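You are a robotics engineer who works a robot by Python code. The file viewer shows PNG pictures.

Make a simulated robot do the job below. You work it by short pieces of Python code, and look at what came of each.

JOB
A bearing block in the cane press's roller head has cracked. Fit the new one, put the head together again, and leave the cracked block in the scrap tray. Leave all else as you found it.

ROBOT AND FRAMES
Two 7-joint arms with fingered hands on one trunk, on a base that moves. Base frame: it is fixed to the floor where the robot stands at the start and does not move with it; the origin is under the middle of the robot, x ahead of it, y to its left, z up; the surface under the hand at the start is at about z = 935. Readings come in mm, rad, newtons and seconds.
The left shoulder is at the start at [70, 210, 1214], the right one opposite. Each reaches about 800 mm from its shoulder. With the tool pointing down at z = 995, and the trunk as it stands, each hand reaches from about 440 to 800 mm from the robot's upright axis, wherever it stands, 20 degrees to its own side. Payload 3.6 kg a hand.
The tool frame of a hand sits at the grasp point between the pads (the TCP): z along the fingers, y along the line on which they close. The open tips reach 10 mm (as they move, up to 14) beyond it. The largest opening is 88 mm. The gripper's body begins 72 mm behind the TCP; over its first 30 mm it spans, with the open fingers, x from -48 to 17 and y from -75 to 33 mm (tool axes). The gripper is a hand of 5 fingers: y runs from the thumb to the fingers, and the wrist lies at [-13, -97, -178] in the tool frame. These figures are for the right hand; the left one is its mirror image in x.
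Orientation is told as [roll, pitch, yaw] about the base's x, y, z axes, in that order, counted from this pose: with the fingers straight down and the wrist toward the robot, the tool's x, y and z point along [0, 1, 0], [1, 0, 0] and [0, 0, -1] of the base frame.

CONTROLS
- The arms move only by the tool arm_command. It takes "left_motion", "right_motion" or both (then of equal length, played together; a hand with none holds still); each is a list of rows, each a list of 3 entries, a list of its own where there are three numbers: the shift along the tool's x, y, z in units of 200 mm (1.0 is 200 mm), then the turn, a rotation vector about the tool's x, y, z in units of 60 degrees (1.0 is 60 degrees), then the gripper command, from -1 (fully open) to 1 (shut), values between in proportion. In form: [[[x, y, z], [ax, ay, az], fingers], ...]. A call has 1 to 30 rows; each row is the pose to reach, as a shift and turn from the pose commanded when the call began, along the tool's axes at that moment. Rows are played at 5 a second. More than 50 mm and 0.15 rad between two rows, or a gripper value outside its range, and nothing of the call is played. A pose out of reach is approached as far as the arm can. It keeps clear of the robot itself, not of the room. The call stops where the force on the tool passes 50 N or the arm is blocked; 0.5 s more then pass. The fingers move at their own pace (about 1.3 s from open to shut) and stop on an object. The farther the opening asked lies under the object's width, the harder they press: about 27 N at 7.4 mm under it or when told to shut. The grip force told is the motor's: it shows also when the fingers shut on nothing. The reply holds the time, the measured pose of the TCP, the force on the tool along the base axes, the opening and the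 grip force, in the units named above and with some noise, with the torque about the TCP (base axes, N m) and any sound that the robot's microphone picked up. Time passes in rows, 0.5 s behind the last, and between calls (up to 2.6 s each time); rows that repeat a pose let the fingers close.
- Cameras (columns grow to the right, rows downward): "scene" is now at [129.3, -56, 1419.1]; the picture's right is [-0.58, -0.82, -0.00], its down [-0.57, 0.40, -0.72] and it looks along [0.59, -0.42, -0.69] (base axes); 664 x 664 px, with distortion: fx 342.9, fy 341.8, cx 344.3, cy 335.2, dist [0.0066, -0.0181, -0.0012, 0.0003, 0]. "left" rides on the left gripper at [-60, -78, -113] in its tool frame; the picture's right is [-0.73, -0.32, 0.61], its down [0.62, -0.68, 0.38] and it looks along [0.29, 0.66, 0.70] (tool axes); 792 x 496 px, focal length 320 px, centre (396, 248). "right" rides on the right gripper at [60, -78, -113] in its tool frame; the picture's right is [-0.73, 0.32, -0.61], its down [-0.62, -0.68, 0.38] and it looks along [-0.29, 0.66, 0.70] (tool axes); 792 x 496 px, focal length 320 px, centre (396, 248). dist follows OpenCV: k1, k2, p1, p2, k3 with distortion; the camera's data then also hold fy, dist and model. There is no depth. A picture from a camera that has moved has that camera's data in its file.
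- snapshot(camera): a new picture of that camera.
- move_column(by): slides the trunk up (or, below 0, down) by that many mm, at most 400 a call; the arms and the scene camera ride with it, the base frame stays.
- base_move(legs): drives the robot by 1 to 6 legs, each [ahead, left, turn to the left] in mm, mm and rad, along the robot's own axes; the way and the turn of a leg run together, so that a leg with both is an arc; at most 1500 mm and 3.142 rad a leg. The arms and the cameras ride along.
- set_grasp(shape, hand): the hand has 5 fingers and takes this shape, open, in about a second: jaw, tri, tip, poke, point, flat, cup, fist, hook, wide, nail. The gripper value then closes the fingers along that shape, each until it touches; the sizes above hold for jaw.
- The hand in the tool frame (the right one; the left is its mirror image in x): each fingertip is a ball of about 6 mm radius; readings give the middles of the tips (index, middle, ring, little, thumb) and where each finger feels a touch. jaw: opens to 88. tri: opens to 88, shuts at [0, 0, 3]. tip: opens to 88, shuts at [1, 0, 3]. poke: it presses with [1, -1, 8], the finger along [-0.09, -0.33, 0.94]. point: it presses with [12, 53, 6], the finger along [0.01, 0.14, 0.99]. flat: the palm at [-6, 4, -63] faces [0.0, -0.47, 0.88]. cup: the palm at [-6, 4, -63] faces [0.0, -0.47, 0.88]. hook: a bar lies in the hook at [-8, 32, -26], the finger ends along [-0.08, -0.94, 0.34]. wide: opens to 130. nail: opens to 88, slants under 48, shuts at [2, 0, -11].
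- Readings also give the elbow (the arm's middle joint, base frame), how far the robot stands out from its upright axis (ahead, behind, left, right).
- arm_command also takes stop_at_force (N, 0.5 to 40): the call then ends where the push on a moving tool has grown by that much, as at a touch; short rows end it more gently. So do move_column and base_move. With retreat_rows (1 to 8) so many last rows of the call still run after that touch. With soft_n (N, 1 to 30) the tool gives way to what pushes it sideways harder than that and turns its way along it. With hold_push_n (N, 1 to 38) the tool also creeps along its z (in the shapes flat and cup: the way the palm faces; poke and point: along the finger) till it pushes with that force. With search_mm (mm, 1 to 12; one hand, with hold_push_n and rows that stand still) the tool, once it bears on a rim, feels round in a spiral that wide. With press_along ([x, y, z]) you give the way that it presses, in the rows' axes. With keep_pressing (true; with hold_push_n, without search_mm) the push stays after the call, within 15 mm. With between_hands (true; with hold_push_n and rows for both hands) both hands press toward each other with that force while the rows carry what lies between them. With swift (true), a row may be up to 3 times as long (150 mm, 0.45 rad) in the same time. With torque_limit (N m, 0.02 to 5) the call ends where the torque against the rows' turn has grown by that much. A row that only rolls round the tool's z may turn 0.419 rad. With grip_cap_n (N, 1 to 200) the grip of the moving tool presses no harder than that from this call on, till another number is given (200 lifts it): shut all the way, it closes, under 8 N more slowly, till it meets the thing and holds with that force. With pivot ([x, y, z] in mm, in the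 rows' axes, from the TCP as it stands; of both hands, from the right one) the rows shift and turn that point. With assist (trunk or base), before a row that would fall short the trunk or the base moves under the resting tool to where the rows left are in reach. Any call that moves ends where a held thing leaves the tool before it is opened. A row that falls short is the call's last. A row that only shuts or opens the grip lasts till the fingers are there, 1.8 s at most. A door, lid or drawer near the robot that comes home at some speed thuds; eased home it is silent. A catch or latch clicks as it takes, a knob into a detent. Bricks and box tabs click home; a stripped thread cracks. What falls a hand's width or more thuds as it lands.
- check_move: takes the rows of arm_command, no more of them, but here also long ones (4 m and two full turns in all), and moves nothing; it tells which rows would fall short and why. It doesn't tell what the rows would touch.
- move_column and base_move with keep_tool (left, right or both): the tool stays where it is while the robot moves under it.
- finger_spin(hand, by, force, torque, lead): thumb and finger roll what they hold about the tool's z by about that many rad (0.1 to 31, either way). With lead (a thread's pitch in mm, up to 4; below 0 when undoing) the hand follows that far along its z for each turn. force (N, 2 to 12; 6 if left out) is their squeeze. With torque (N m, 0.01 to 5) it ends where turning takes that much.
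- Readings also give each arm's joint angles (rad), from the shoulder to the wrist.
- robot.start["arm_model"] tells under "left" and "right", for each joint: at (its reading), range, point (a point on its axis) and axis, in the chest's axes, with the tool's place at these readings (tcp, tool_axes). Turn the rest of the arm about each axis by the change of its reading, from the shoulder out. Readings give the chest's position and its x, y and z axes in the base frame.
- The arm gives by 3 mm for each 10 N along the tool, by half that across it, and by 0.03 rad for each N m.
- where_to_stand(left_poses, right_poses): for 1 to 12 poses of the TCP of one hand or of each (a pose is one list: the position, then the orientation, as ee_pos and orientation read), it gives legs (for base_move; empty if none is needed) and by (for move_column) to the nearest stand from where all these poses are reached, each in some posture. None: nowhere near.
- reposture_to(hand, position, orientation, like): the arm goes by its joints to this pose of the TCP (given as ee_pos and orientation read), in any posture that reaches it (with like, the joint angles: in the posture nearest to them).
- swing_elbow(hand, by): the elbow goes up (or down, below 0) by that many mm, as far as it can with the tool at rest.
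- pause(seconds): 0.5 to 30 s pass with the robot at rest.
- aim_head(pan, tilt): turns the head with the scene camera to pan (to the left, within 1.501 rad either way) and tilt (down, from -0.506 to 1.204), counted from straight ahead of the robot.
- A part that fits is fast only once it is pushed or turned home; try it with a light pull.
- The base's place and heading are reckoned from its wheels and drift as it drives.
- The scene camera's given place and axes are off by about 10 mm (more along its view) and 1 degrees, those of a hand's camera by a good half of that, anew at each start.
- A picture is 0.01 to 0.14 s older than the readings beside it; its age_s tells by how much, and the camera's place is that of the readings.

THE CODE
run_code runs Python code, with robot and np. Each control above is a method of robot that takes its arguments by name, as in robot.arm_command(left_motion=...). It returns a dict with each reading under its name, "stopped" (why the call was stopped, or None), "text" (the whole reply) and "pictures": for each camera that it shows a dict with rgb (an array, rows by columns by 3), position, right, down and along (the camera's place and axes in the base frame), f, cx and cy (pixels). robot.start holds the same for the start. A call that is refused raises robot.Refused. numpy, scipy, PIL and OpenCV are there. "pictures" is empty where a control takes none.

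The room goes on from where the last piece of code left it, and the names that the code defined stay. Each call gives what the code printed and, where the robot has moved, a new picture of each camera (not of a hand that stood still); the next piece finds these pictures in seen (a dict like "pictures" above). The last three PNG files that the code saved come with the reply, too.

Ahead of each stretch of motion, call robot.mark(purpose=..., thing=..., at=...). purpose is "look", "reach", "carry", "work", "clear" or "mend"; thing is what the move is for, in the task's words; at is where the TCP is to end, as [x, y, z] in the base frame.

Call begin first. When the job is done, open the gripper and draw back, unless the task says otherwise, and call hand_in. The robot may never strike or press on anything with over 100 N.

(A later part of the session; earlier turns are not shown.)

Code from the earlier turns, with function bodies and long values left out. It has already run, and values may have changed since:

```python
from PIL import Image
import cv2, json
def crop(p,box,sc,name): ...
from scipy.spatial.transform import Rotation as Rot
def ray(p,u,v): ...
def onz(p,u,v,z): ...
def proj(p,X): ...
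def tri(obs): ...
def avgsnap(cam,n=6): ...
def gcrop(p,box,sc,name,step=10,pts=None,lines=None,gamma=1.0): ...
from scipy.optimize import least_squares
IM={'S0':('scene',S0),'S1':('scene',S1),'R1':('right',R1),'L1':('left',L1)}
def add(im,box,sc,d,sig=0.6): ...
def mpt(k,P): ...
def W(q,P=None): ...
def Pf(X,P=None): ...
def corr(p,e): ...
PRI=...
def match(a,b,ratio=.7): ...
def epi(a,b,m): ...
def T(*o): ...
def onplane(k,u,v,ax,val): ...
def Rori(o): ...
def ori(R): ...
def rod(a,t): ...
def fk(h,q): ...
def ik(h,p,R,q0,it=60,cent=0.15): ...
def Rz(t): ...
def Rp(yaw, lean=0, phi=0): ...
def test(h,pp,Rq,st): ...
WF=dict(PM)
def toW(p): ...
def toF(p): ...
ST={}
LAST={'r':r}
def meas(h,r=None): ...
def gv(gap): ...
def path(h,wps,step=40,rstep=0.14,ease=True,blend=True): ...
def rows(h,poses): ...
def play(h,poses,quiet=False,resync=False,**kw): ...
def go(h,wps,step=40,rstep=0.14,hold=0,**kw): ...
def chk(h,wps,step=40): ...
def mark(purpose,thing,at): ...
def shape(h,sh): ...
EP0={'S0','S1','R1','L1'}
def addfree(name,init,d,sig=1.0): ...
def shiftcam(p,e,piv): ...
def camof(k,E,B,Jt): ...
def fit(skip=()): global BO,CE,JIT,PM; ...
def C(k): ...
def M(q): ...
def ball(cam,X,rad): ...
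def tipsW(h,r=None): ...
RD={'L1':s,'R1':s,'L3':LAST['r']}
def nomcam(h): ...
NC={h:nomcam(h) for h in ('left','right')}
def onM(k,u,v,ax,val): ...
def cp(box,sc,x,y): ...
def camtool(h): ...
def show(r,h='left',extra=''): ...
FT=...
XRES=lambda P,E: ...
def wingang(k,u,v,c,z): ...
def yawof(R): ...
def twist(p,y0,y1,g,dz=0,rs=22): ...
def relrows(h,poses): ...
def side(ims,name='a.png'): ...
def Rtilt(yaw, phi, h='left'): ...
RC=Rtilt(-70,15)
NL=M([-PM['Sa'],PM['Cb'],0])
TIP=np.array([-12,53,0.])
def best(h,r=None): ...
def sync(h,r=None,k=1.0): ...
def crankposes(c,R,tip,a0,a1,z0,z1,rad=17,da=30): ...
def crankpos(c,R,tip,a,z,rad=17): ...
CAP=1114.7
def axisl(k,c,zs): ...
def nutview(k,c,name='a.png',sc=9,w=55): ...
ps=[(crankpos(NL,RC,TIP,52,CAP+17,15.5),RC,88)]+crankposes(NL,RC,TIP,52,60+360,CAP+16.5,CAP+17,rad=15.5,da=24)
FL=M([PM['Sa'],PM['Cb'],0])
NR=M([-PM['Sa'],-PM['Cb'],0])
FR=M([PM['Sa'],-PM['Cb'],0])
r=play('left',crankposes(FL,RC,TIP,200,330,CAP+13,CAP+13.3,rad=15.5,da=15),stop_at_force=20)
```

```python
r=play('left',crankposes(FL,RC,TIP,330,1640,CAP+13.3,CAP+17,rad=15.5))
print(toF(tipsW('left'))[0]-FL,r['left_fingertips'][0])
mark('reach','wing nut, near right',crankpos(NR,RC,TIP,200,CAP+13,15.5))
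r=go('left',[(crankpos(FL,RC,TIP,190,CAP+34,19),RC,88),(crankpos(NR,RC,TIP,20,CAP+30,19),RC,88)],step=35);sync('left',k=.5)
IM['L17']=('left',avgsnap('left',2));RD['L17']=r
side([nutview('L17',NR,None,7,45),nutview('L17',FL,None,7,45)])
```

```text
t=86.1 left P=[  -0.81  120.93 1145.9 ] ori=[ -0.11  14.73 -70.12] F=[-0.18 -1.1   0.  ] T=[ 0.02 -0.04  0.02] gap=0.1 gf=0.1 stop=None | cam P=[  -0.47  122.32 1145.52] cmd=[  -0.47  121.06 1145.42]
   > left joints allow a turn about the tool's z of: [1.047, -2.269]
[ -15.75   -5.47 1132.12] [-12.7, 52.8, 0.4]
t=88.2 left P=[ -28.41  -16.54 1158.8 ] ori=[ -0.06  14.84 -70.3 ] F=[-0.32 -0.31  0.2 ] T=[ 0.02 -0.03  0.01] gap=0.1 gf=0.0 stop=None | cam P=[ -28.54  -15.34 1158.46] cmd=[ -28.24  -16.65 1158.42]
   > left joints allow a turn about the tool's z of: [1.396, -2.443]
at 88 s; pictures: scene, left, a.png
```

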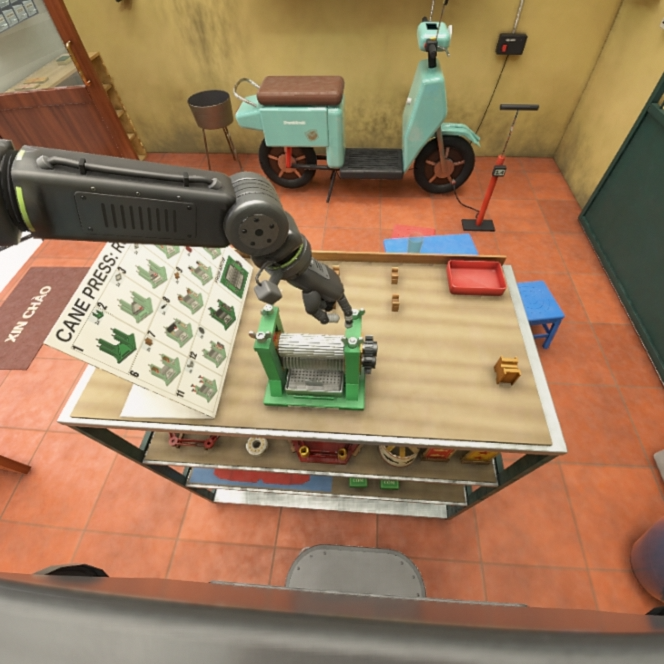

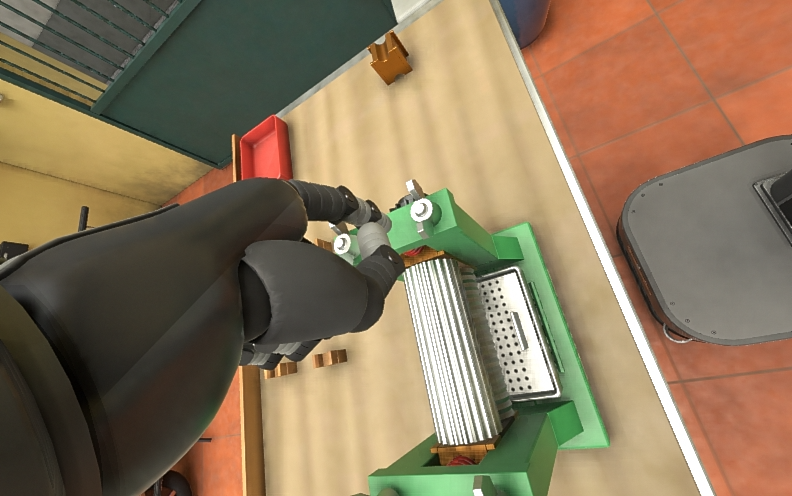

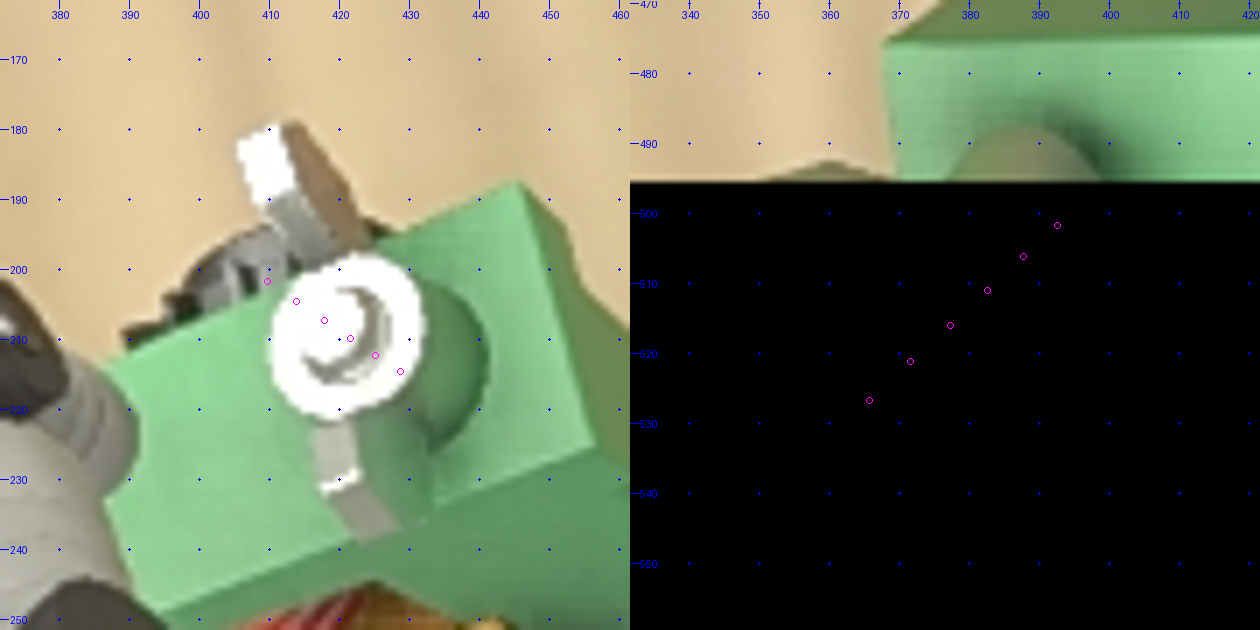

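```python
def crank_off(c,a0,aend,name):
    mark('work',name,crankpos(c,RC,TIP,aend,CAP+17,15.5))
    ps=path('left',[(crankpos(c,RC,TIP,a0,CAP+13,15.5),RC,88)],step=10)
    play('left',ps,quiet=True)
    r=play('left',crankposes(c,RC,TIP,a0,a0+130,CAP+13,CAP+13.3,rad=15.5,da=15),stop_at_force=20)
    tp=toF(tipsW('left'))[0]-c;print('tip',tp,np.degrees(np.arctan2(tp[1],tp[0]))%360,'asked',(a0+130)%360)
    lag=(a0+130-np.degrees(np.arctan2(tp[1],tp[0]))+180)%360-180
    if r['stopped'] or lag>35: print('STUCK');return False
    r=play('left',crankposes(c,RC,TIP,a0+130,aend,CAP+13.3,CAP+17,rad=15.5))
    return not r['stopped']
ok=crank_off(NR,20,1530,'wing nut, near right')
IM['L18']=('left',avgsnap('left',2));nutview('L18',NR)
```

```text
t=92.3 left P=[ -60.78  -15.59 1144.4 ] ori=[  0.    14.73 -70.12] F=[0.13 1.93 1.8 ] T=[-0.09  0.01 -0.04] gap=80.6 gf=0.0 stop=None | cam P=[ -59.86  -12.92 1143.56] cmd=[ -59.51  -15.4  1141.72]
   > left_touch: [[-14.7, 54.8, -1.4], -, -, -, -]
   > left joints allow a turn about the tool's z of: [1.571, -2.618]
tip [ -18.5    11.58 1130.72] 147.945058120883 asked 150
t=103.1 left P=[ -47.43  -12.03 1147.6 ] ori=[  0.    14.27 -70.47] F=[ 0.28 -7.25  2.8 ] T=[-0.25  0.   -0.09] gap=0.2 gf=0.0 stop=None | cam P=[ -46.    -12.62 1147.33] cmd=[ -46.09   -7.65 1145.42]
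   > left_touch: [[-7.7, 60.0, -1.5], -, -, -, -]
   > left joints allow a turn about the tool's z of: [1.396, -2.618]
at 103 s; pictures: scene, left, a.png
```

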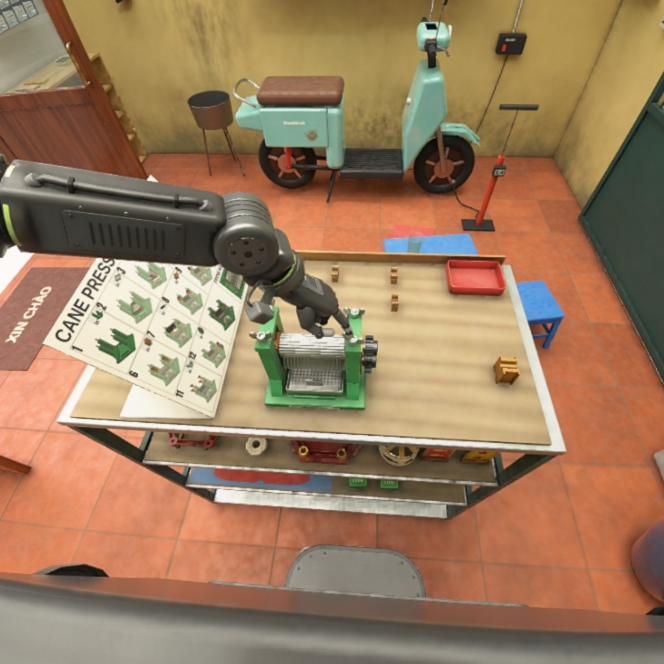

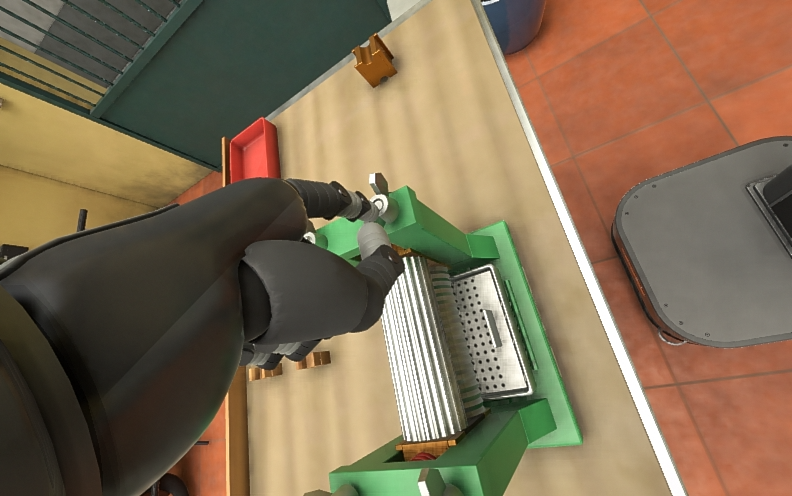

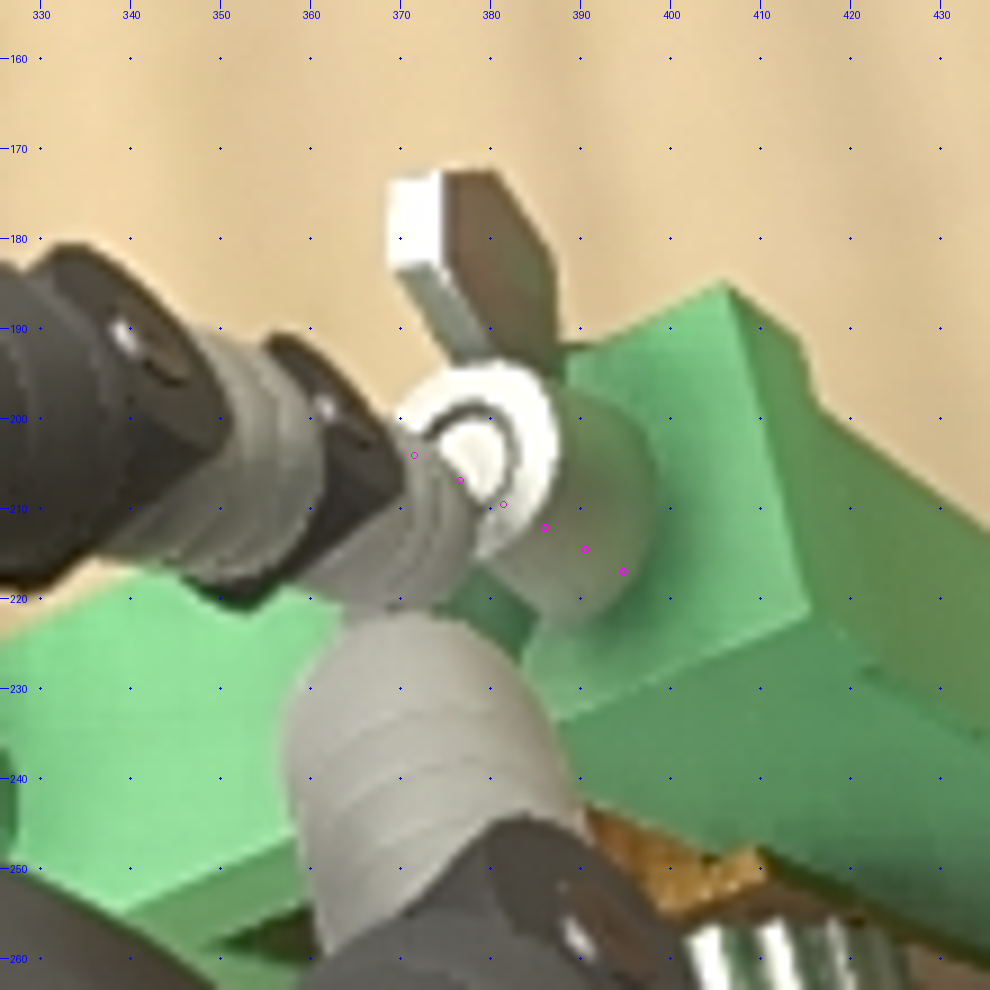

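```python
mark('mend','wing nut, near right',crankpos(NR,RC,TIP,20,CAP+24,18))
r=go('left',[(crankpos(NR,RC,TIP,50,CAP+19,12),RC,88),(crankpos(NR,RC,TIP,10,CAP+20,18),RC,88)],step=8);sync('left',k=.5)
print(r['left_fingertips'][0])
IM['L19']=('left',avgsnap('left',2))
def boxl(cam,lo,hi,model=True):
    c=np.array([[x,y,z] for x in (lo[0],hi[0]) for y in (lo[1],hi[1]) for z in (lo[2],hi[2])],float)
    uv=proj(cam,W(c) if model else toW(c));return [[tuple(uv[i]),tuple(uv[j])] for i in range(8) for j in range(i) if bin(i^j).count('1')==1]
def modell(cam):
    P=PM;L=boxl(cam,(-P['Ba'],-P['Bb'],P['Zb']),(P['Ba'],P['Bb'],P['Zb']))
    for sg in (1,-1): L+=boxl(cam,(-P['Ca'],sg*P['Cb']-P['Ct'],P['Hc']),(P['Ca'],sg*P['Cb']+P['Ct'],P['Hc']))
    return L
gcrop(IM['L19'][1],(300,150,640,496),3.2,'b.png',lines=modell(C('L19')),step=20)
nutview('L19',NR,'a.png',12,32)
```

```text
t=104.5 left P=[ -34.16  -23.59 1150.2 ] ori=[ -0.52  14.55 -71.21] F=[-9.62 -5.43  0.6 ] T=[-0.17  0.18 -0.51] gap=0.2 gf=0.1 stop=None | cam P=[ -34.32  -23.63 1150.38] cmd=[ -28.36  -20.02 1148.42]
   > left_touch: [[-14.7, 51.1, 6.1], -, -, -, -]
   > left joints allow a turn about the tool's z of: [1.396, -2.443]
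[-16.7, 46.1, 1.8]
at 105 s; pictures: scene, left, b.png, a.png
```

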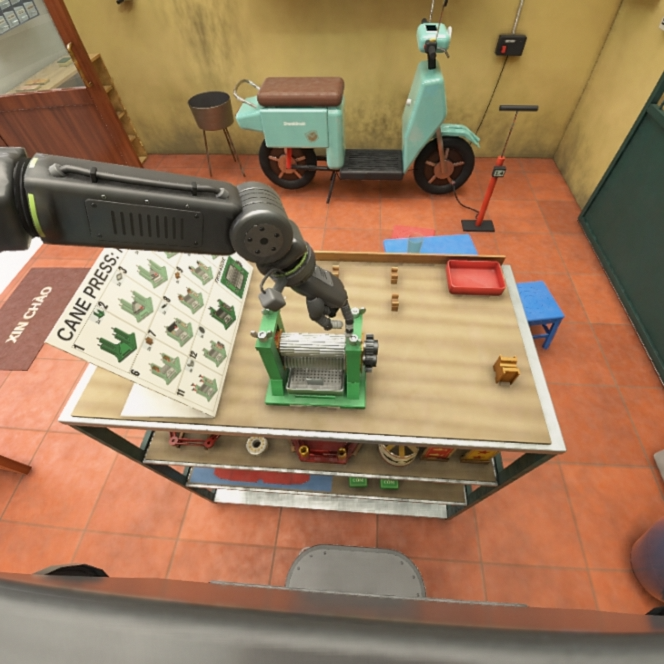

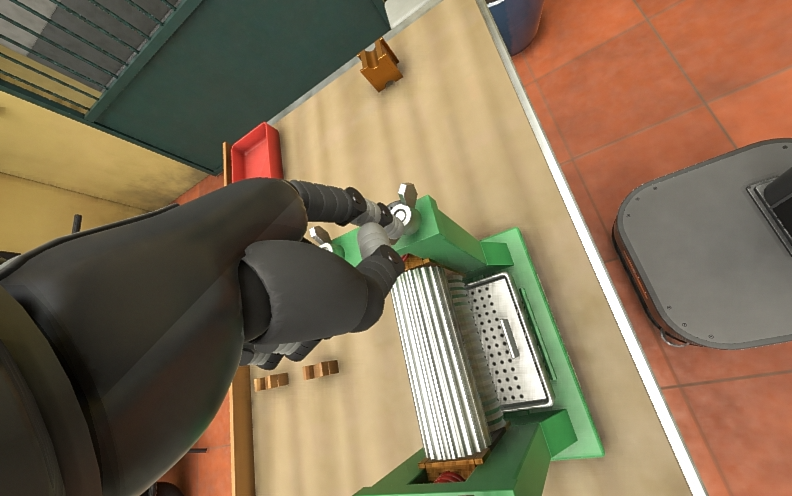

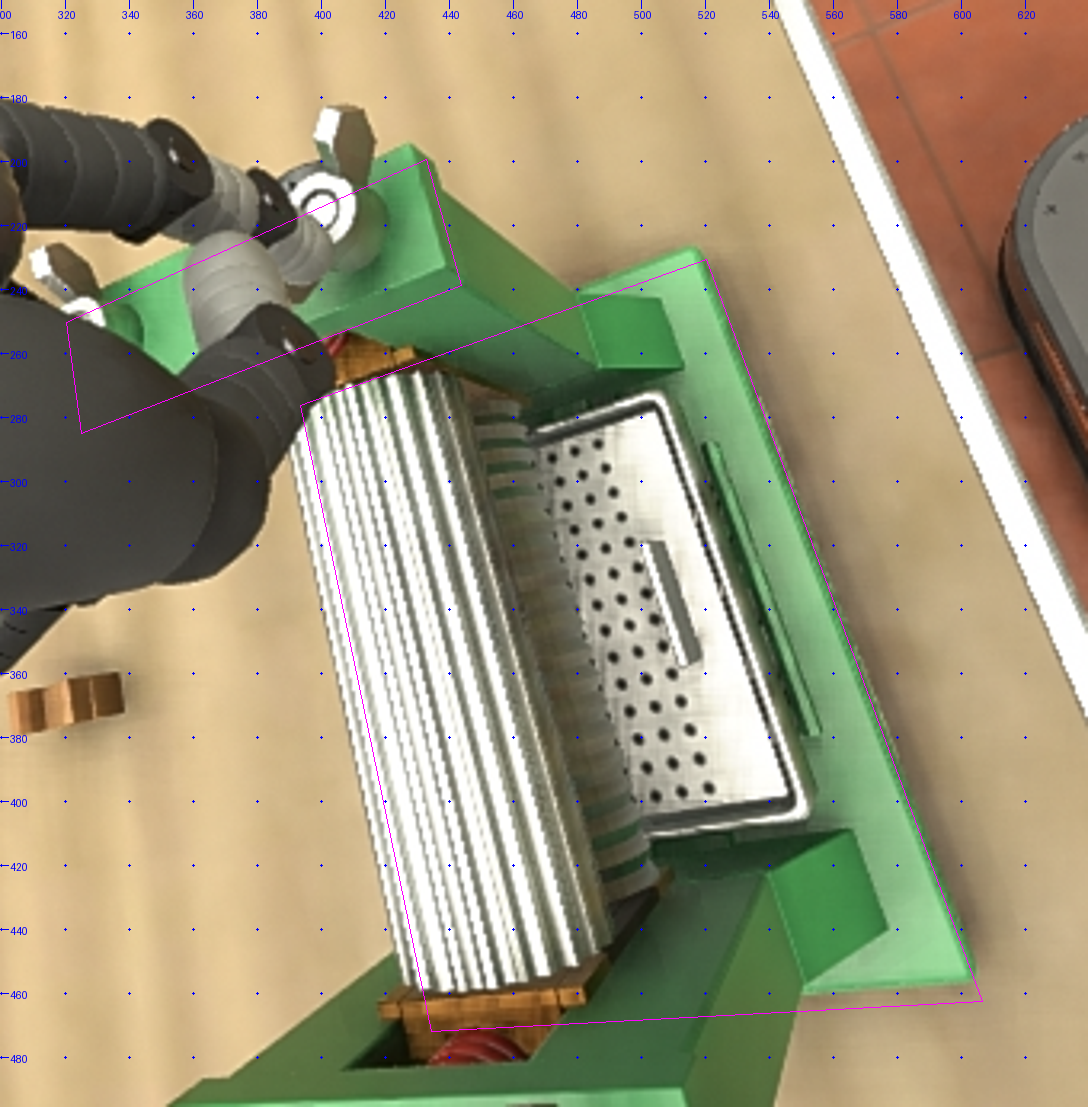

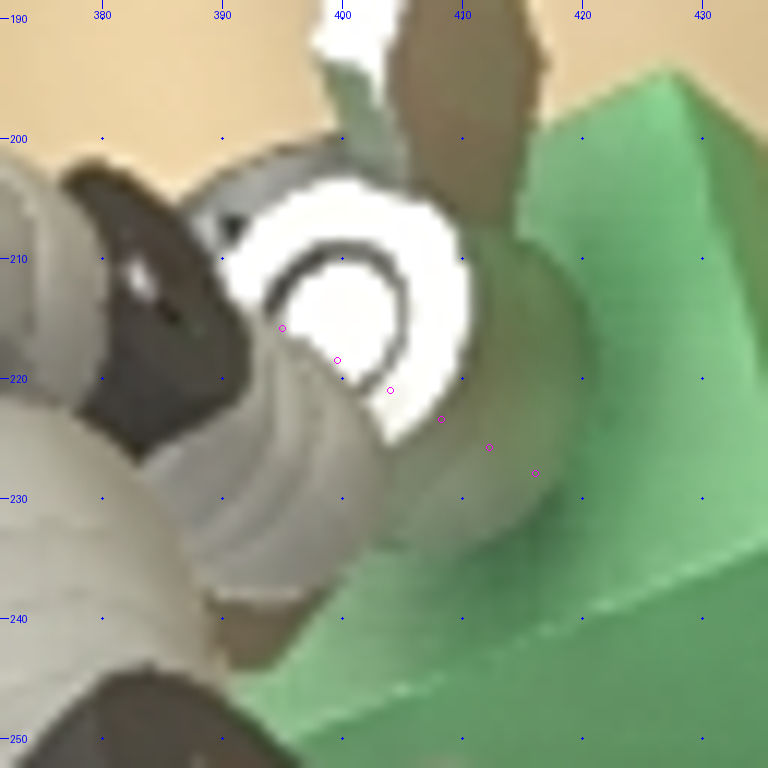

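```python
tp=toF(tipsW('left'))[0];print(tp-NR)
ST['left']['p']=np.array([-28.36,-20.02,1148.42]);ST['left']['R']=RC.copy()
q=tp-RC@TIP
r=go('left',[(q+[1,0,3],RC,88),(np.array([q[0]+2,q[1],CAP+36+13.7]),RC,88)],step=6,hold=1);sync('left')
print(r['left_fingertips'][0],toF(tipsW('left'))[0]-NR)
IM['L20']=('left',avgsnap('left',2))
gcrop(IM['L20'][1],(300,150,640,496),3.2,'b.png',lines=modell(C('L20')),step=20)
nutview('L20',NR,'a.png',12,32)
```

```text
[   4.11    4.54 1137.02]
t=106.5 left P=[ -40.99  -19.86 1165.7 ] ori=[ -0.11  14.78 -70.3 ] F=[ 0.31 -0.32  0.8 ] T=[-0.02 -0.01 -0.03] gap=0.2 gf=0.2 stop=None | cam P=[ -40.45  -19.03 1164.83] cmd=[ -39.98  -18.61 1164.4 ]
   > left joints allow a turn about the tool's z of: [1.396, -2.443]
[-11.4, 53.0, -0.1] [   5.42    3.38 1152.3 ]
at 107 s; pictures: scene, left, b.png, a.png
```

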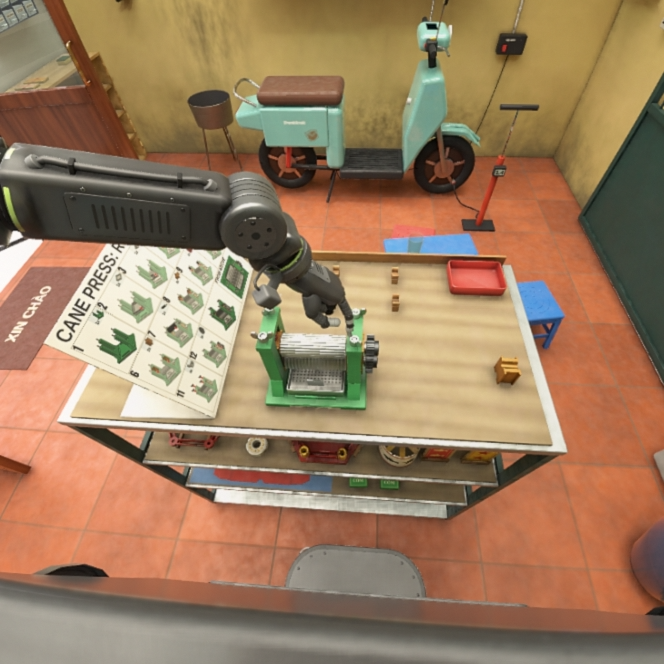

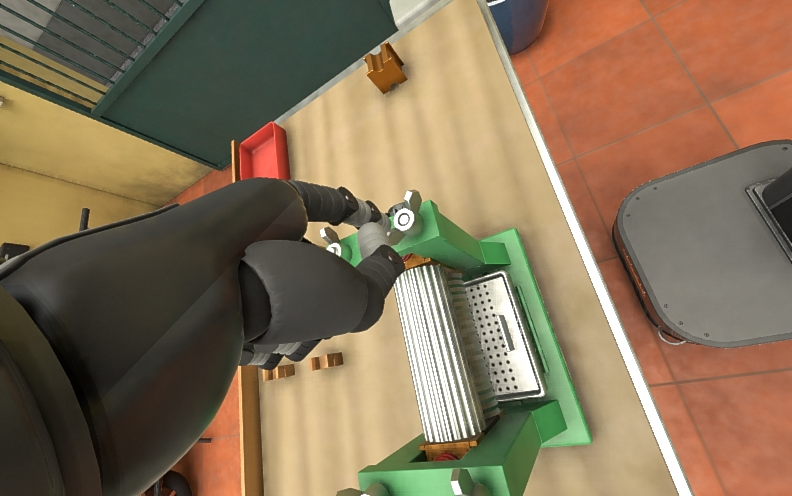

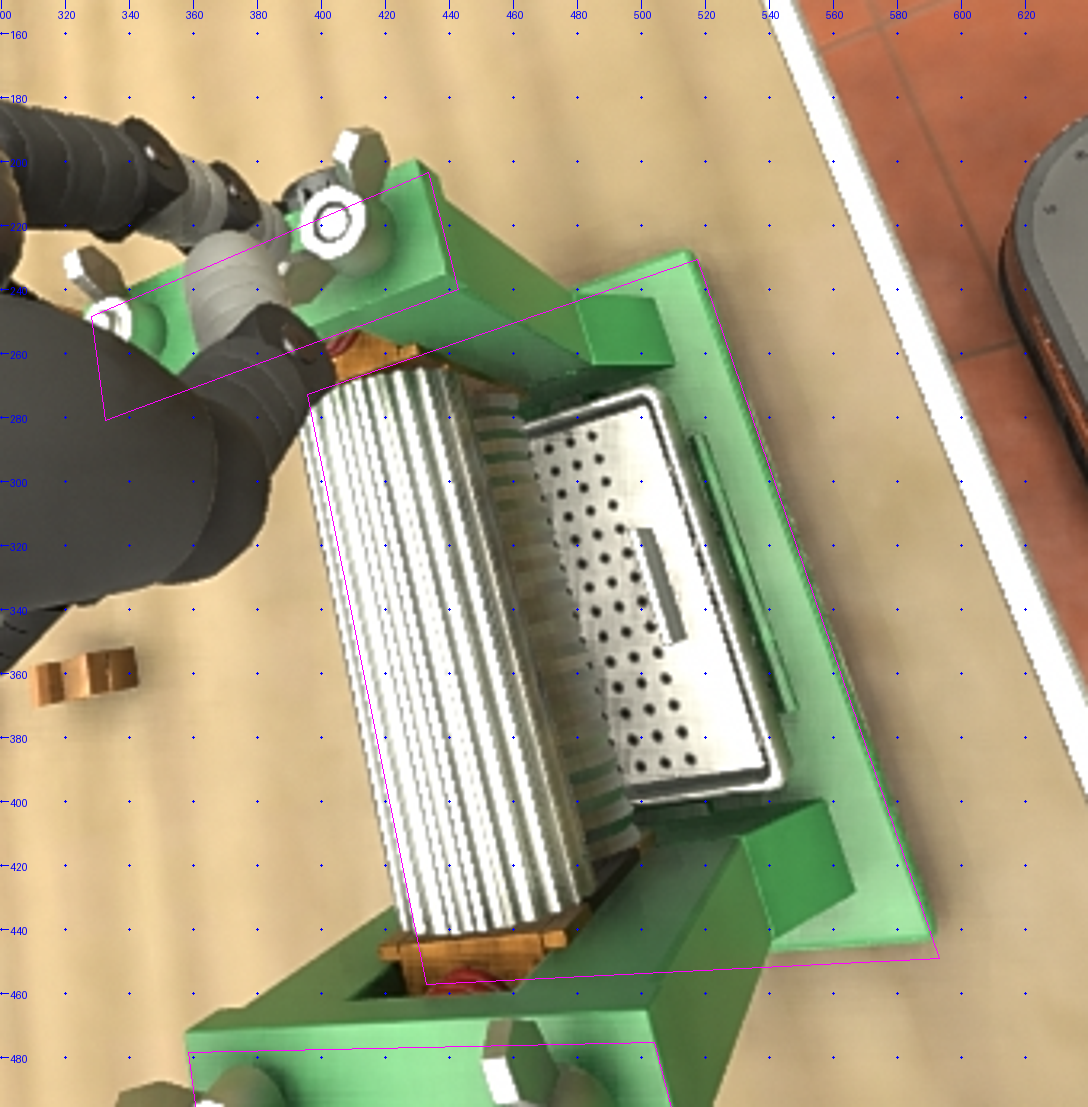

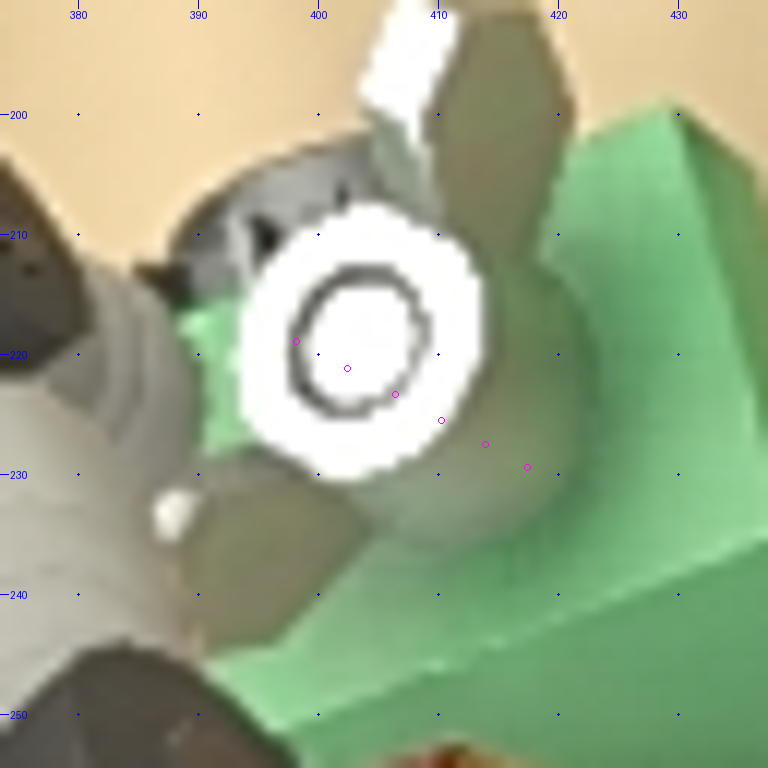

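```python
IM['S4']=('scene',avgsnap('scene',3))
def rectify(k,z,box,res=1.0):
    cam=C(k) if isinstance(k,str) else k;img=IM[k][1]['rgb'] if isinstance(k,str) else k['rgb']
    a=np.arange(box[1],box[0],-res);b=np.arange(box[3],box[2],-res);A,B=np.meshgrid(a,b,indexing='ij')
    uv=proj(cam,toW(np.stack([A.ravel(),B.ravel(),np.full(A.size,z)],1))).reshape(*A.shape,2).astype(np.float32)
    return cv2.remap(img,uv[...,0],uv[...,1],cv2.INTER_CUBIC)
def shiftof(i1,i2):
    g=lambda i:cv2.cvtColor(i,cv2.COLOR_RGB2GRAY).astype(np.float32)
    w=np.eye(2,3,dtype=np.float32);cc,w=cv2.findTransformECC(g(i1),g(i2),w,cv2.MOTION_TRANSLATION);return -w[1,2],-w[0,2],cc
for nm,z,box in [('base left',960,(-110,-55,60,125)),('base right',960,(-110,-55,-125,-60)),('new block',965,(-40,70,-440,-340)),('sheet corner',950,(-150,-70,150,240)),('rest Rn',958,(160,220,-200,-135))]:
    print(nm,np.round(shiftof(rectify('S2',z,box),rectify('S4',z,box)),2))
side([Image.fromarray(rectify(k,960,(-160,120,-200,220),.6)) for k in ('S2','S4')])
print(LAST['r']['robot x, y, heading'],LAST['r']['chest position'])
```

```text
base left [-0.18 -3.58  0.98]
base right [ 1.5  -2.96  0.92]
new block [ 0.37 -0.46  0.95]
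sheet corner [-0.11 -0.38  0.98]
rest Rn [-0.15 -0.15  0.98]
[20.1, -133.2, -0.304] [23.6, -133.1, 1403.0]
at 107 s; pictures: a.png
```

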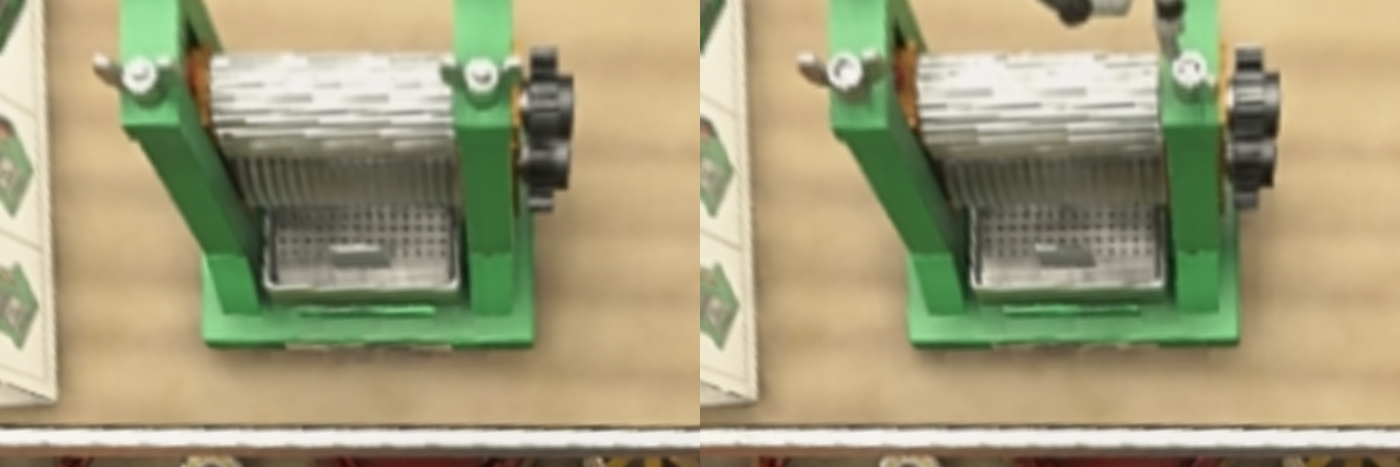

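```python
from scipy.ndimage import map_coordinates, gaussian_filter
G=dict(Cb=74.8,Ct=12.8,Ca=44.5,Hc=1114.6,Hp=1102.6,Po=41.8,Pi=17.2,Gz=995.6,Ga2=58.9,Gt=11.4,Zb=960.6,Ba=74.,Bb=99.)
CAPON={1:True,-1:True}
def medges(G,capon):
    E=[]
    for sb in (1,-1):
        b0,b1=sb*G['Cb']-G['Ct'],sb*G['Cb']+G['Ct']
        for sa in (1,-1):
            for b in (b0,b1):
                E.append(([sa*G['Po'],b,G['Gz']+3],[sa*G['Po'],b,G['Hp']-2]))
                E.append(([sa*G['Pi'],b,1082],[sa*G['Pi'],b,G['Hp']-1]))
            g0,g1=sb*G['Cb']-G['Gt'],sb*G['Cb']+G['Gt']
            E+=[([sa*G['Po'],g0,G['Gz']],[sa*G['Po'],g1,G['Gz']]),([sa*G['Ga2'],g0,G['Zb']],[sa*G['Ga2'],g1,G['Zb']])]
            for g in (g0,g1): E.append(([sa*G['Po'],g,G['Gz']],[sa*G['Ga2'],g,G['Zb']]))
            if capon[sb]:
                E.append(([sa*G['Ca'],b0,G['Hc']],[sa*G['Ca'],b1,G['Hc']]))
                for b in (b0,b1): E.append(([sa*G['Ca'],b,G['Hp']],[sa*G['Ca'],b,G['Hc']]))
            else:
                for a in (G['Pi'],G['Po']): E.append(([sa*a,b0,G['Hp']],[sa*a,b1,G['Hp']]))
                for b in (b0,b1): E.append(([sa*G['Pi'],b,G['Hp']],[sa*G['Po'],b,G['Hp']]))
        if capon[sb]:
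            for b in (b0,b1): E+=[([-G['Ca'],b,G['Hc']],[G['Ca'],b,G['Hc']]),([-G['Pi'],b,G['Hp']],[G['Pi'],b,G['Hp']])]
    return np.array(E,float)
def mboxes(G,capon):
    Bx=[]
    for sb in (1,-1):
        b0,b1=sb*G['Cb']-G['Ct'],sb*G['Cb']+G['Ct']
        Bx+=[([G['Pi'],b0,G['Zb']],[G['Po'],b1,G['Hp']]),([-G['Po'],b0,G['Zb']],[-G['Pi'],b1,G['Hp']]),([-22,b0-4,G['Zb']],[22,b1+4,1080])]
        if capon[sb]: Bx.append(([-G['Ca'],b0,G['Hp']],[G['Ca'],b1,G['Hc']]))
    Bx+=[([-20,-58,990],[20,58,1080]),([-25,-122,985],[25,-92,1085])]
    return np.array(Bx,float)
def visible(o,X,Bx):
    d=X-o;ok=np.ones(len(X),bool)
    for lo,hi in Bx:
        with np.errstate(divide='ignore',invalid='ignore'):
            t0=(lo+.4-o)/d;t1=(hi-.4-o)/d
        tn=np.nanmax(np.minimum(t0,t1),1);tf=np.nanmin(np.maximum(t0,t1),1)
        ok&=~((tn<tf)&(tn<1)&(tf>0))
    return ok
def camP(cam,P):
    # camera in the head's frame
    Rm=Rz(-P['th']);q=dict(cam);q['position']=Pf(cam['position'],P)
    for k in ('right','down','along'): q[k]=Rm@np.array(cam[k])
    return q
def findedges(cam,rgb,G,capon,rng):
    E=medges(G,capon);idx=[];ts=[]
    for i,(A,B) in enumerate(E):
        n=max(2,int(np.linalg.norm(B-A)/3));idx+=[i]*n;ts+=list((np.arange(n)+.5)/n*.9+.05)
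    idx=np.array(idx);ts=np.array(ts);X=E[idx,0]+(E[idx,1]-E[idx,0])*ts[:,None]
    ok=visible(cam['position'],X,mboxes(G,capon))&((X-cam['position'])@cam['along']>30)
    idx,ts,X=idx[ok],ts[ok],X[ok];D=E[idx,1]-E[idx,0];D/=np.linalg.norm(D,axis=1)[:,None]
    uv=proj(cam,X);t=proj(cam,X+D)-uv;t/=np.linalg.norm(t,axis=1)[:,None]+1e-9;n=np.stack([-t[:,1],t[:,0]],1)
    Hh,Ww=rgb.shape[:2];ok=(uv[:,0]>8)&(uv[:,0]<Ww-9)&(uv[:,1]>8)&(uv[:,1]<Hh-9)
    idx,ts,uv,n,t=idx[ok],ts[ok],uv[ok],n[ok],t[ok]
    sv=np.arange(-rng-3,rng+3.01,.25);im=gaussian_filter(rgb.astype(float),(.6,.6,0));prof=0
    for o in (-1.5,0,1.5):
        Q=uv[:,None]+n[:,None]*sv[None,:,None]+t[:,None]*o
        prof=prof+np.stack([map_coordinates(im[...,c],[Q[...,1],Q[...,0]],order=1,mode='nearest') for c in range(3)],-1)/3
    gr=np.linalg.norm(prof[:,4:]-prof[:,:-4],axis=-1);s2=sv[2:-2];w=np.exp(-.5*(s2/(rng*.9))**2)*(np.abs(s2)<=rng)
    j=np.argmax(gr*w,1);ar=np.arange(len(j))
    for _ in range(4):
        j=np.clip(j,1,len(s2)-2);j=j+(gr[ar,j+1]>gr[ar,j])*1-((gr[ar,j-1]>gr[ar,j])&(gr[ar,j+1]<=gr[ar,j]))*1
    g=gr[ar,j];l=prof[ar,np.clip(j+2-9,0,len(sv)-1)];rr=prof[ar,np.clip(j+2+9,0,len(sv)-1)]
    green=lambda c:(c[:,1]>c[:,0]*1.15)&(c[:,1]>c[:,2]*1.15)
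    sat=lambda c:(c.max(1)-c.min(1))/(c.max(1)+1)>.2
    ok=(g>7)&(np.abs(s2[j])<rng)&((green(l)&sat(rr))|(green(rr)&sat(l)))
    return idx[ok],ts[ok],(uv+n*s2[j][:,None])[ok],n[ok]
def eres(cam,G,capon,m):
    E=medges(G,capon);idx,ts,uv,n=m
    return ((proj(cam,E[idx,0]+(E[idx,1]-E[idx,0])*ts[:,None])-uv)*n).sum(1)
# refine the head's sizes and the left camera's mount on the earlier pictures
ks=['L1','L3','L4','L6','L7','L8','L9','L10','L11','L12','L13','L14','L15','L16','L17'];GN=[k for k in G if k not in('Ba','Bb','Hc')]
def bcam(k,e,j,B): 
    q=corr(corr(IM[k][1],e),j);return shiftcam(q,np.r_[B[0],B[1],0,0,0,B[2]],np.zeros(3)) if k in EP0 else q
def un2(x):
    g=dict(G);g.update(zip(GN,x[:len(GN)]));o=len(GN);P=dict(PM);P.update(X=x[o],Y=x[o+1],th=x[o+2]);return g,P,x[o+3:o+9],x[o+9:].reshape(-1,6)
x=np.r_[[G[k] for k in GN],PM['X'],PM['Y'],PM['th'],CE['left'],np.zeros(6*len(ks))]
for rng in (5,3,2):
    g,P,e,J=un2(x);ms=[findedges(camP(bcam(k,e,J[i],BO),P),IM[k][1]['rgb'],g,CAPON,rng) for i,k in enumerate(ks)]
    def res(x):
        g,P,e,J=un2(x);r=[eres(camP(bcam(k,e,J[i],BO),P),g,CAPON,ms[i])/.9 for i,k in enumerate(ks)]
        r+=[(J/[.8,.8,.6,.0015,.0015,.0015]).ravel(),e/PRI['left'],np.concatenate([(proj(corr(NC[h],e),X)[0]-uv)/sg for h,X,uv,sg in FT if h=='left']),np.array([g[k]-G[k] for k in GN])/2]
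        return np.concatenate(r)
    o=least_squares(res,x,x_scale='jac',loss='soft_l1',f_scale=1,max_nfev=8);x=o.x
g,P,e,J=un2(x);print({k:round(float(v),2) for k,v in g.items()});print(toF([P['X'],P['Y'],0]),np.degrees(P['th']-WF['th']),e[:3],np.degrees(e[3:]))
for i,k in enumerate(ks): print(k,len(ms[i][0]),round(np.median(np.abs(eres(camP(bcam(k,e,J[i],BO),P),g,CAPON,ms[i]))),2),J[i][:3],np.degrees(J[i][3:]))
```

```text
{'Cb': 74.7, 'Ct': 12.46, 'Ca': 44.51, 'Hc': 1114.6, 'Hp': 1102.65, 'Po': 41.48, 'Pi': 16.77, 'Gz': 996.67, 'Ga2': 59.28, 'Gt': 11.66, 'Zb': 961.1, 'Ba': 74.0, 'Bb': 99.0}
[-9.9  -0.79  0.  ] -0.19668054032971755 [-1.22 -3.38  3.01] [-0.39  0.31  0.02]
L1 171 0.49 [ 1.88 -0.31  0.52] [ 0.14 -0.14  0.09]
L3 372 0.6 [ 2.55 -0.64 -0.07] [-0.15 -0.06 -0.07]
L4 342 0.64 [ 1.51 -0.15 -0.44] [-0.01 -0.08 -0.02]
L6 186 0.22 [-0.46 -0.51  0.05] [-0.02  0.09 -0.  ]
L7 178 0.29 [-0.03  0.15 -0.46] [ 0.    0.01 -0.15]
L8 179 0.24 [0.   0.75 0.21] [-0.07  0.07  0.05]
L9 186 0.22 [-0.28 -0.64  0.91] [-0.    0.1   0.06]
L10 180 0.34 [-0.33 -0.51  0.62] [ 0.06 -0.06 -0.2 ]
L11 359 0.24 [ 0.06 -0.02  0.12] [-0.07 -0.   -0.06]
L12 350 0.24 [ 0.71  0.05 -1.21] [-0.08 -0.01 -0.01]
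L13 334 0.27 [ 0.02  0.65 -0.01] [0.02 0.03 0.  ]
L14 361 0.27 [-0.72  0.62 -0.37] [-0.02  0.   -0.01]
L15 361 0.3 [ 0.2  -0.38 -0.3 ] [ 0.04 -0.01 -0.01]
L16 347 0.39 [-1.04 -0.14  0.1 ] [0.07 0.23 0.13]
L17 311 0.39 [-0.15  0.07  0.15] [ 0.14 -0.02  0.15]
at 107 s; pictures: none, as the robot has not moved
```

```python
G.update(g);CE['left']=e.copy();PM.update(X=P['X'],Y=P['Y'],th=P['th'],Cb=g['Cb'],Ct=g['Ct'],Sa=29.9)
def locim(p,h,rngs=(9,5,3,2),capon=None,sig=(5,5,1.2,.003,.003,.02)):
    capon=capon or CAPON;c0=camP(corr(p,CE[h]),PM);piv=c0['position'].copy();x=np.zeros(6);sig=np.array(sig)
    for rng in rngs:
        m=findedges(shiftcam(c0,x,piv),p['rgb'],G,capon,rng)
        f=lambda x:np.r_[eres(shiftcam(c0,x,piv),G,capon,m)/.7,x/sig]
        o=least_squares(f,x,x_scale=sig,loss='cauchy',f_scale=1 if rng<4 else 2.5);x=o.x
    cam=shiftcam(c0,x,piv);n=corr(NC[h],CE[h])
    Rt=np.stack([cam[k] for k in('right','down','along')],1)@np.stack([n[k] for k in('right','down','along')],1).T;Rt=Rot.from_matrix(Rt).as_matrix()
    tp=cam['position']-Rt@n['position'];sd=np.sqrt(np.diag(np.linalg.inv(o.jac.T@o.jac)))
    return dict(cam=cam,p=tp,R=Rt,x=x,n=len(m[0]),med=np.median(np.abs(eres(cam,G,capon,m))) if len(m[0]) else 9,sd=sd,rgb=p['rgb'],c0=c0,m=m)
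def loc(h,key=None,**kw):
    p=robot.snapshot(camera=h)['pictures'][h]
    if key: IM[key]=(h,p)
    l=locim(p,h,**kw);print(f"loc {h}: tool in head frame {l['p']} ori {np.degrees(ori(l['R']))} corr {l['x'][:3]} {np.degrees(l['x'][3:])} n={l['n']} med={l['med']:.2f} sd={l['sd'][:3]}");return l
def movepress(l,k=1.0):
    # take the correction as a move of the head
    x=l['x']*k;piv=l['c0']['position'];t=x[5];o=Rz(-t)@(np.zeros(3)-piv-x[:3])+piv
    w=W([o[0],o[1],0]);PM.update(X=w[0],Y=w[1],th=PM['th']-t);print('head now at',toF([PM['X'],PM['Y'],0]),np.degrees(PM['th']-WF['th']))
def RM(): return Rz(PM['th']-WF['th'])
def vsync(h,l):
    ST[h]['p']=M(l['p']);ST[h]['R']=RM()@l['R']
def ov(l,box,sc,name='a.png',lines=(),pts=None,gamma=.8,edges=True,capon=None,step=10):
    L=[]
    if edges:
        for A,B in medges(G,capon or CAPON):
            if visible(l['cam']['position'],((A+B)/2)[None],mboxes(G,capon or CAPON))[0]: L.append([tuple(q) for q in proj(l['cam'],[A,B])])
    L+=[[tuple(q) for q in proj(l['cam'],ln)] for ln in lines]
    return gcrop(l['rgb'],box,sc,name,lines=L,pts=None if pts is None else proj(l['cam'],pts),gamma=gamma,step=step)
for k in ('L17','L18','L19','L20'):
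    l=locim(IM[k][1],'left');print(k,l['p'],l['x'][:3],np.degrees(l['x'][3:]),l['n'],l['med'])
movepress(l);l=loc('left')
ov(l,(300,150,640,496),3.2,step=20)
```

```text
L17 [ -18.41  -14.97 1158.55] [0.21 0.11 0.04] [-0.08 -0.01 -0.22] 304 0.29931317546790287
L18 [ -38.02   -7.64 1147.43] [-1.79  5.16  0.06] [-0.11  0.   -0.47] 310 0.27606522201367845
L19 [ -25.59  -18.6  1149.7 ] [-0.86  5.42 -0.65] [-0.06  0.05 -0.79] 255 0.42448322714179254
L20 [ -31.77  -14.26 1165.48] [-1.13  5.18  0.57] [-0.13 -0.03 -0.65] 317 0.2813488317558995
head now at [-8.73 -4.81  0.  ] 0.4552910290782526
loc left: tool in head frame [ -31.8   -14.27 1165.51] ori [ -0.05  14.72 -70.55] corr [-0.04 -0.02  0.59] [-0.13 -0.03  0.  ] n=315 med=0.31 sd=[0.3  0.3  0.22]
at 107 s; pictures: a.png
```

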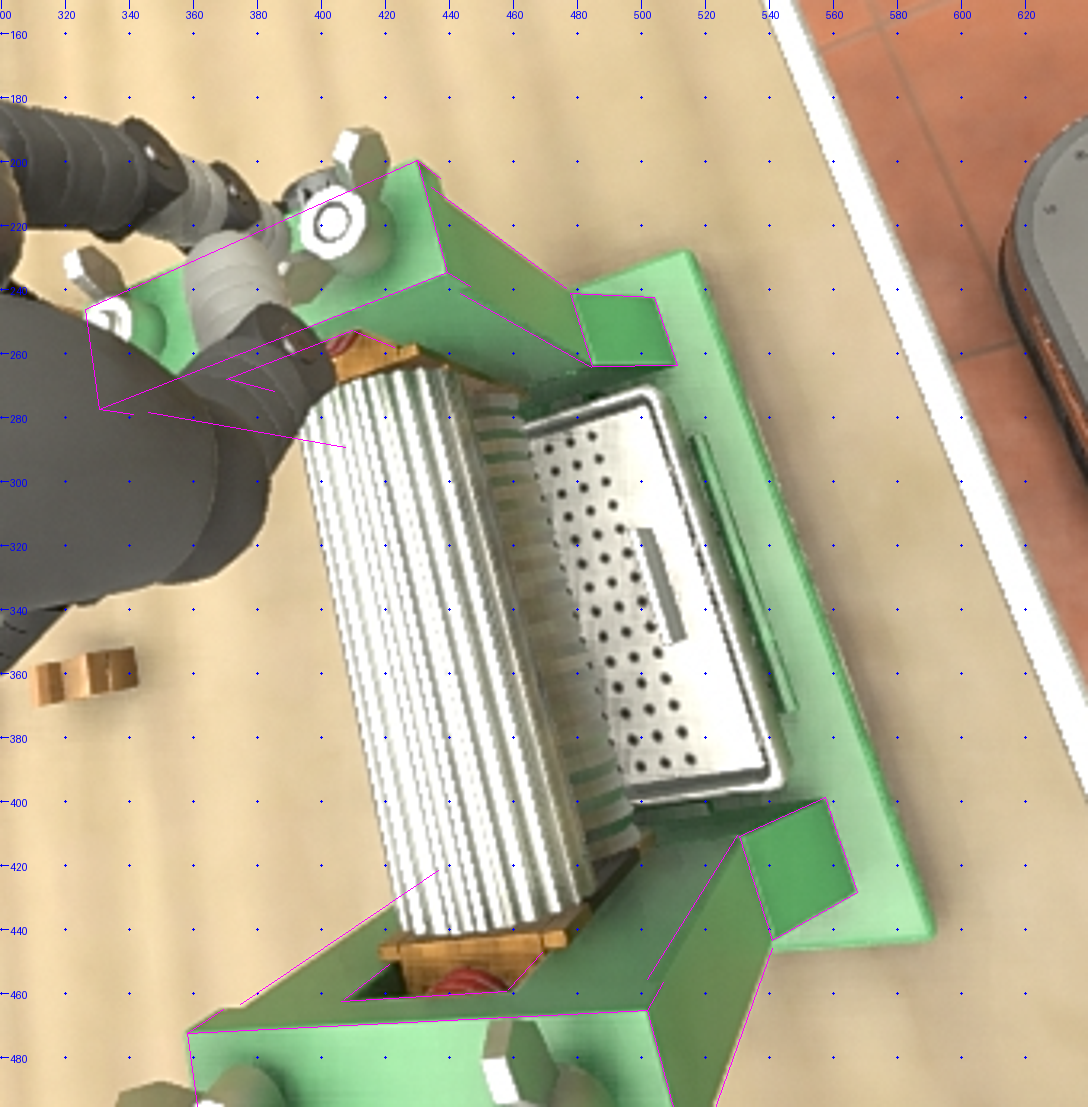

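```python
def onL(l,u,v,ax,val):
    o,d=ray(l['cam'],u,v);return o+d*(val-o[ax])/d[ax]
SA=29.9
def studs():
    global NL,FL,NR,FR
    NL,FL,NR,FR=[M([a*SA,b*G['Cb'],0]) for a,b in ((-1,1),(1,1),(-1,-1),(1,-1))]
studs();vsync('left',l)
X=onL(l,408,195,2,CAP+22.5)-[-SA,-G['Cb'],0];print('wing',np.degrees(np.arctan2(X[1],X[0])),np.hypot(*X[:2]))
mark('work','wing nut, near right',crankpos(NR,RC,TIP,100,CAP+14.5,16.5))
r=go('left',[(crankpos(NR,RC,TIP,-15,CAP+28,17),RC,88),(crankpos(NR,RC,TIP,-15,CAP+14,16.5),RC,88)],step=10,stop_at_force=9)
if not r['stopped']: r=play('left',crankposes(NR,RC,TIP,-15,460,CAP+14,CAP+15,rad=16.5,da=20),stop_at_force=9)
print(r['left_fingertips'][0],toF(tipsW('left'))[0]-NR)
l=loc('left','L21');nutview('L21',NR,'a.png',12,32)
```

```text
wing -136.0188379151671 13.638059656408727
t=108.6 left P=[ -28.69  -32.67 1141.4 ] ori=[  0.06  15.3  -70.24] F=[ 0.01 -1.04 -0.9 ] T=[ 0.02 -0.03  0.  ] gap=0.2 gf=0.0 stop=None | cam P=[ -28.14  -31.61 1141.09] cmd=[ -28.33  -31.8  1142.42]
   > left joints allow a turn about the tool's z of: [1.396, -2.443]
t=114.7 left P=[ -47.88  -10.6  1142.8 ] ori=[  0.06  15.36 -69.95] F=[1.68 0.   0.1 ] T=[-0.03  0.02  0.14] gap=80.5 gf=0.0 stop=None | cam P=[ -48.11  -10.15 1143.45] cmd=[ -47.14  -11.28 1143.42]
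   > left_touch: [[-16.2, 49.8, -4.1], -, -, -, -]
   > left joints allow a turn about the tool's z of: [1.396, -2.443]
[-11.1, 49.3, 0.1] [  -3.99   20.7  1129.64]
loc left: tool in head frame [ -38.48   -5.39 1143.3 ] ori [  0.15  15.27 -70.16] corr [ 0.67 -0.4  -0.29] [-0.07 -0.1   0.16] n=309 med=0.45 sd=[0.26 0.27 0.18]
at 115 s; pictures: scene, left, a.png
```

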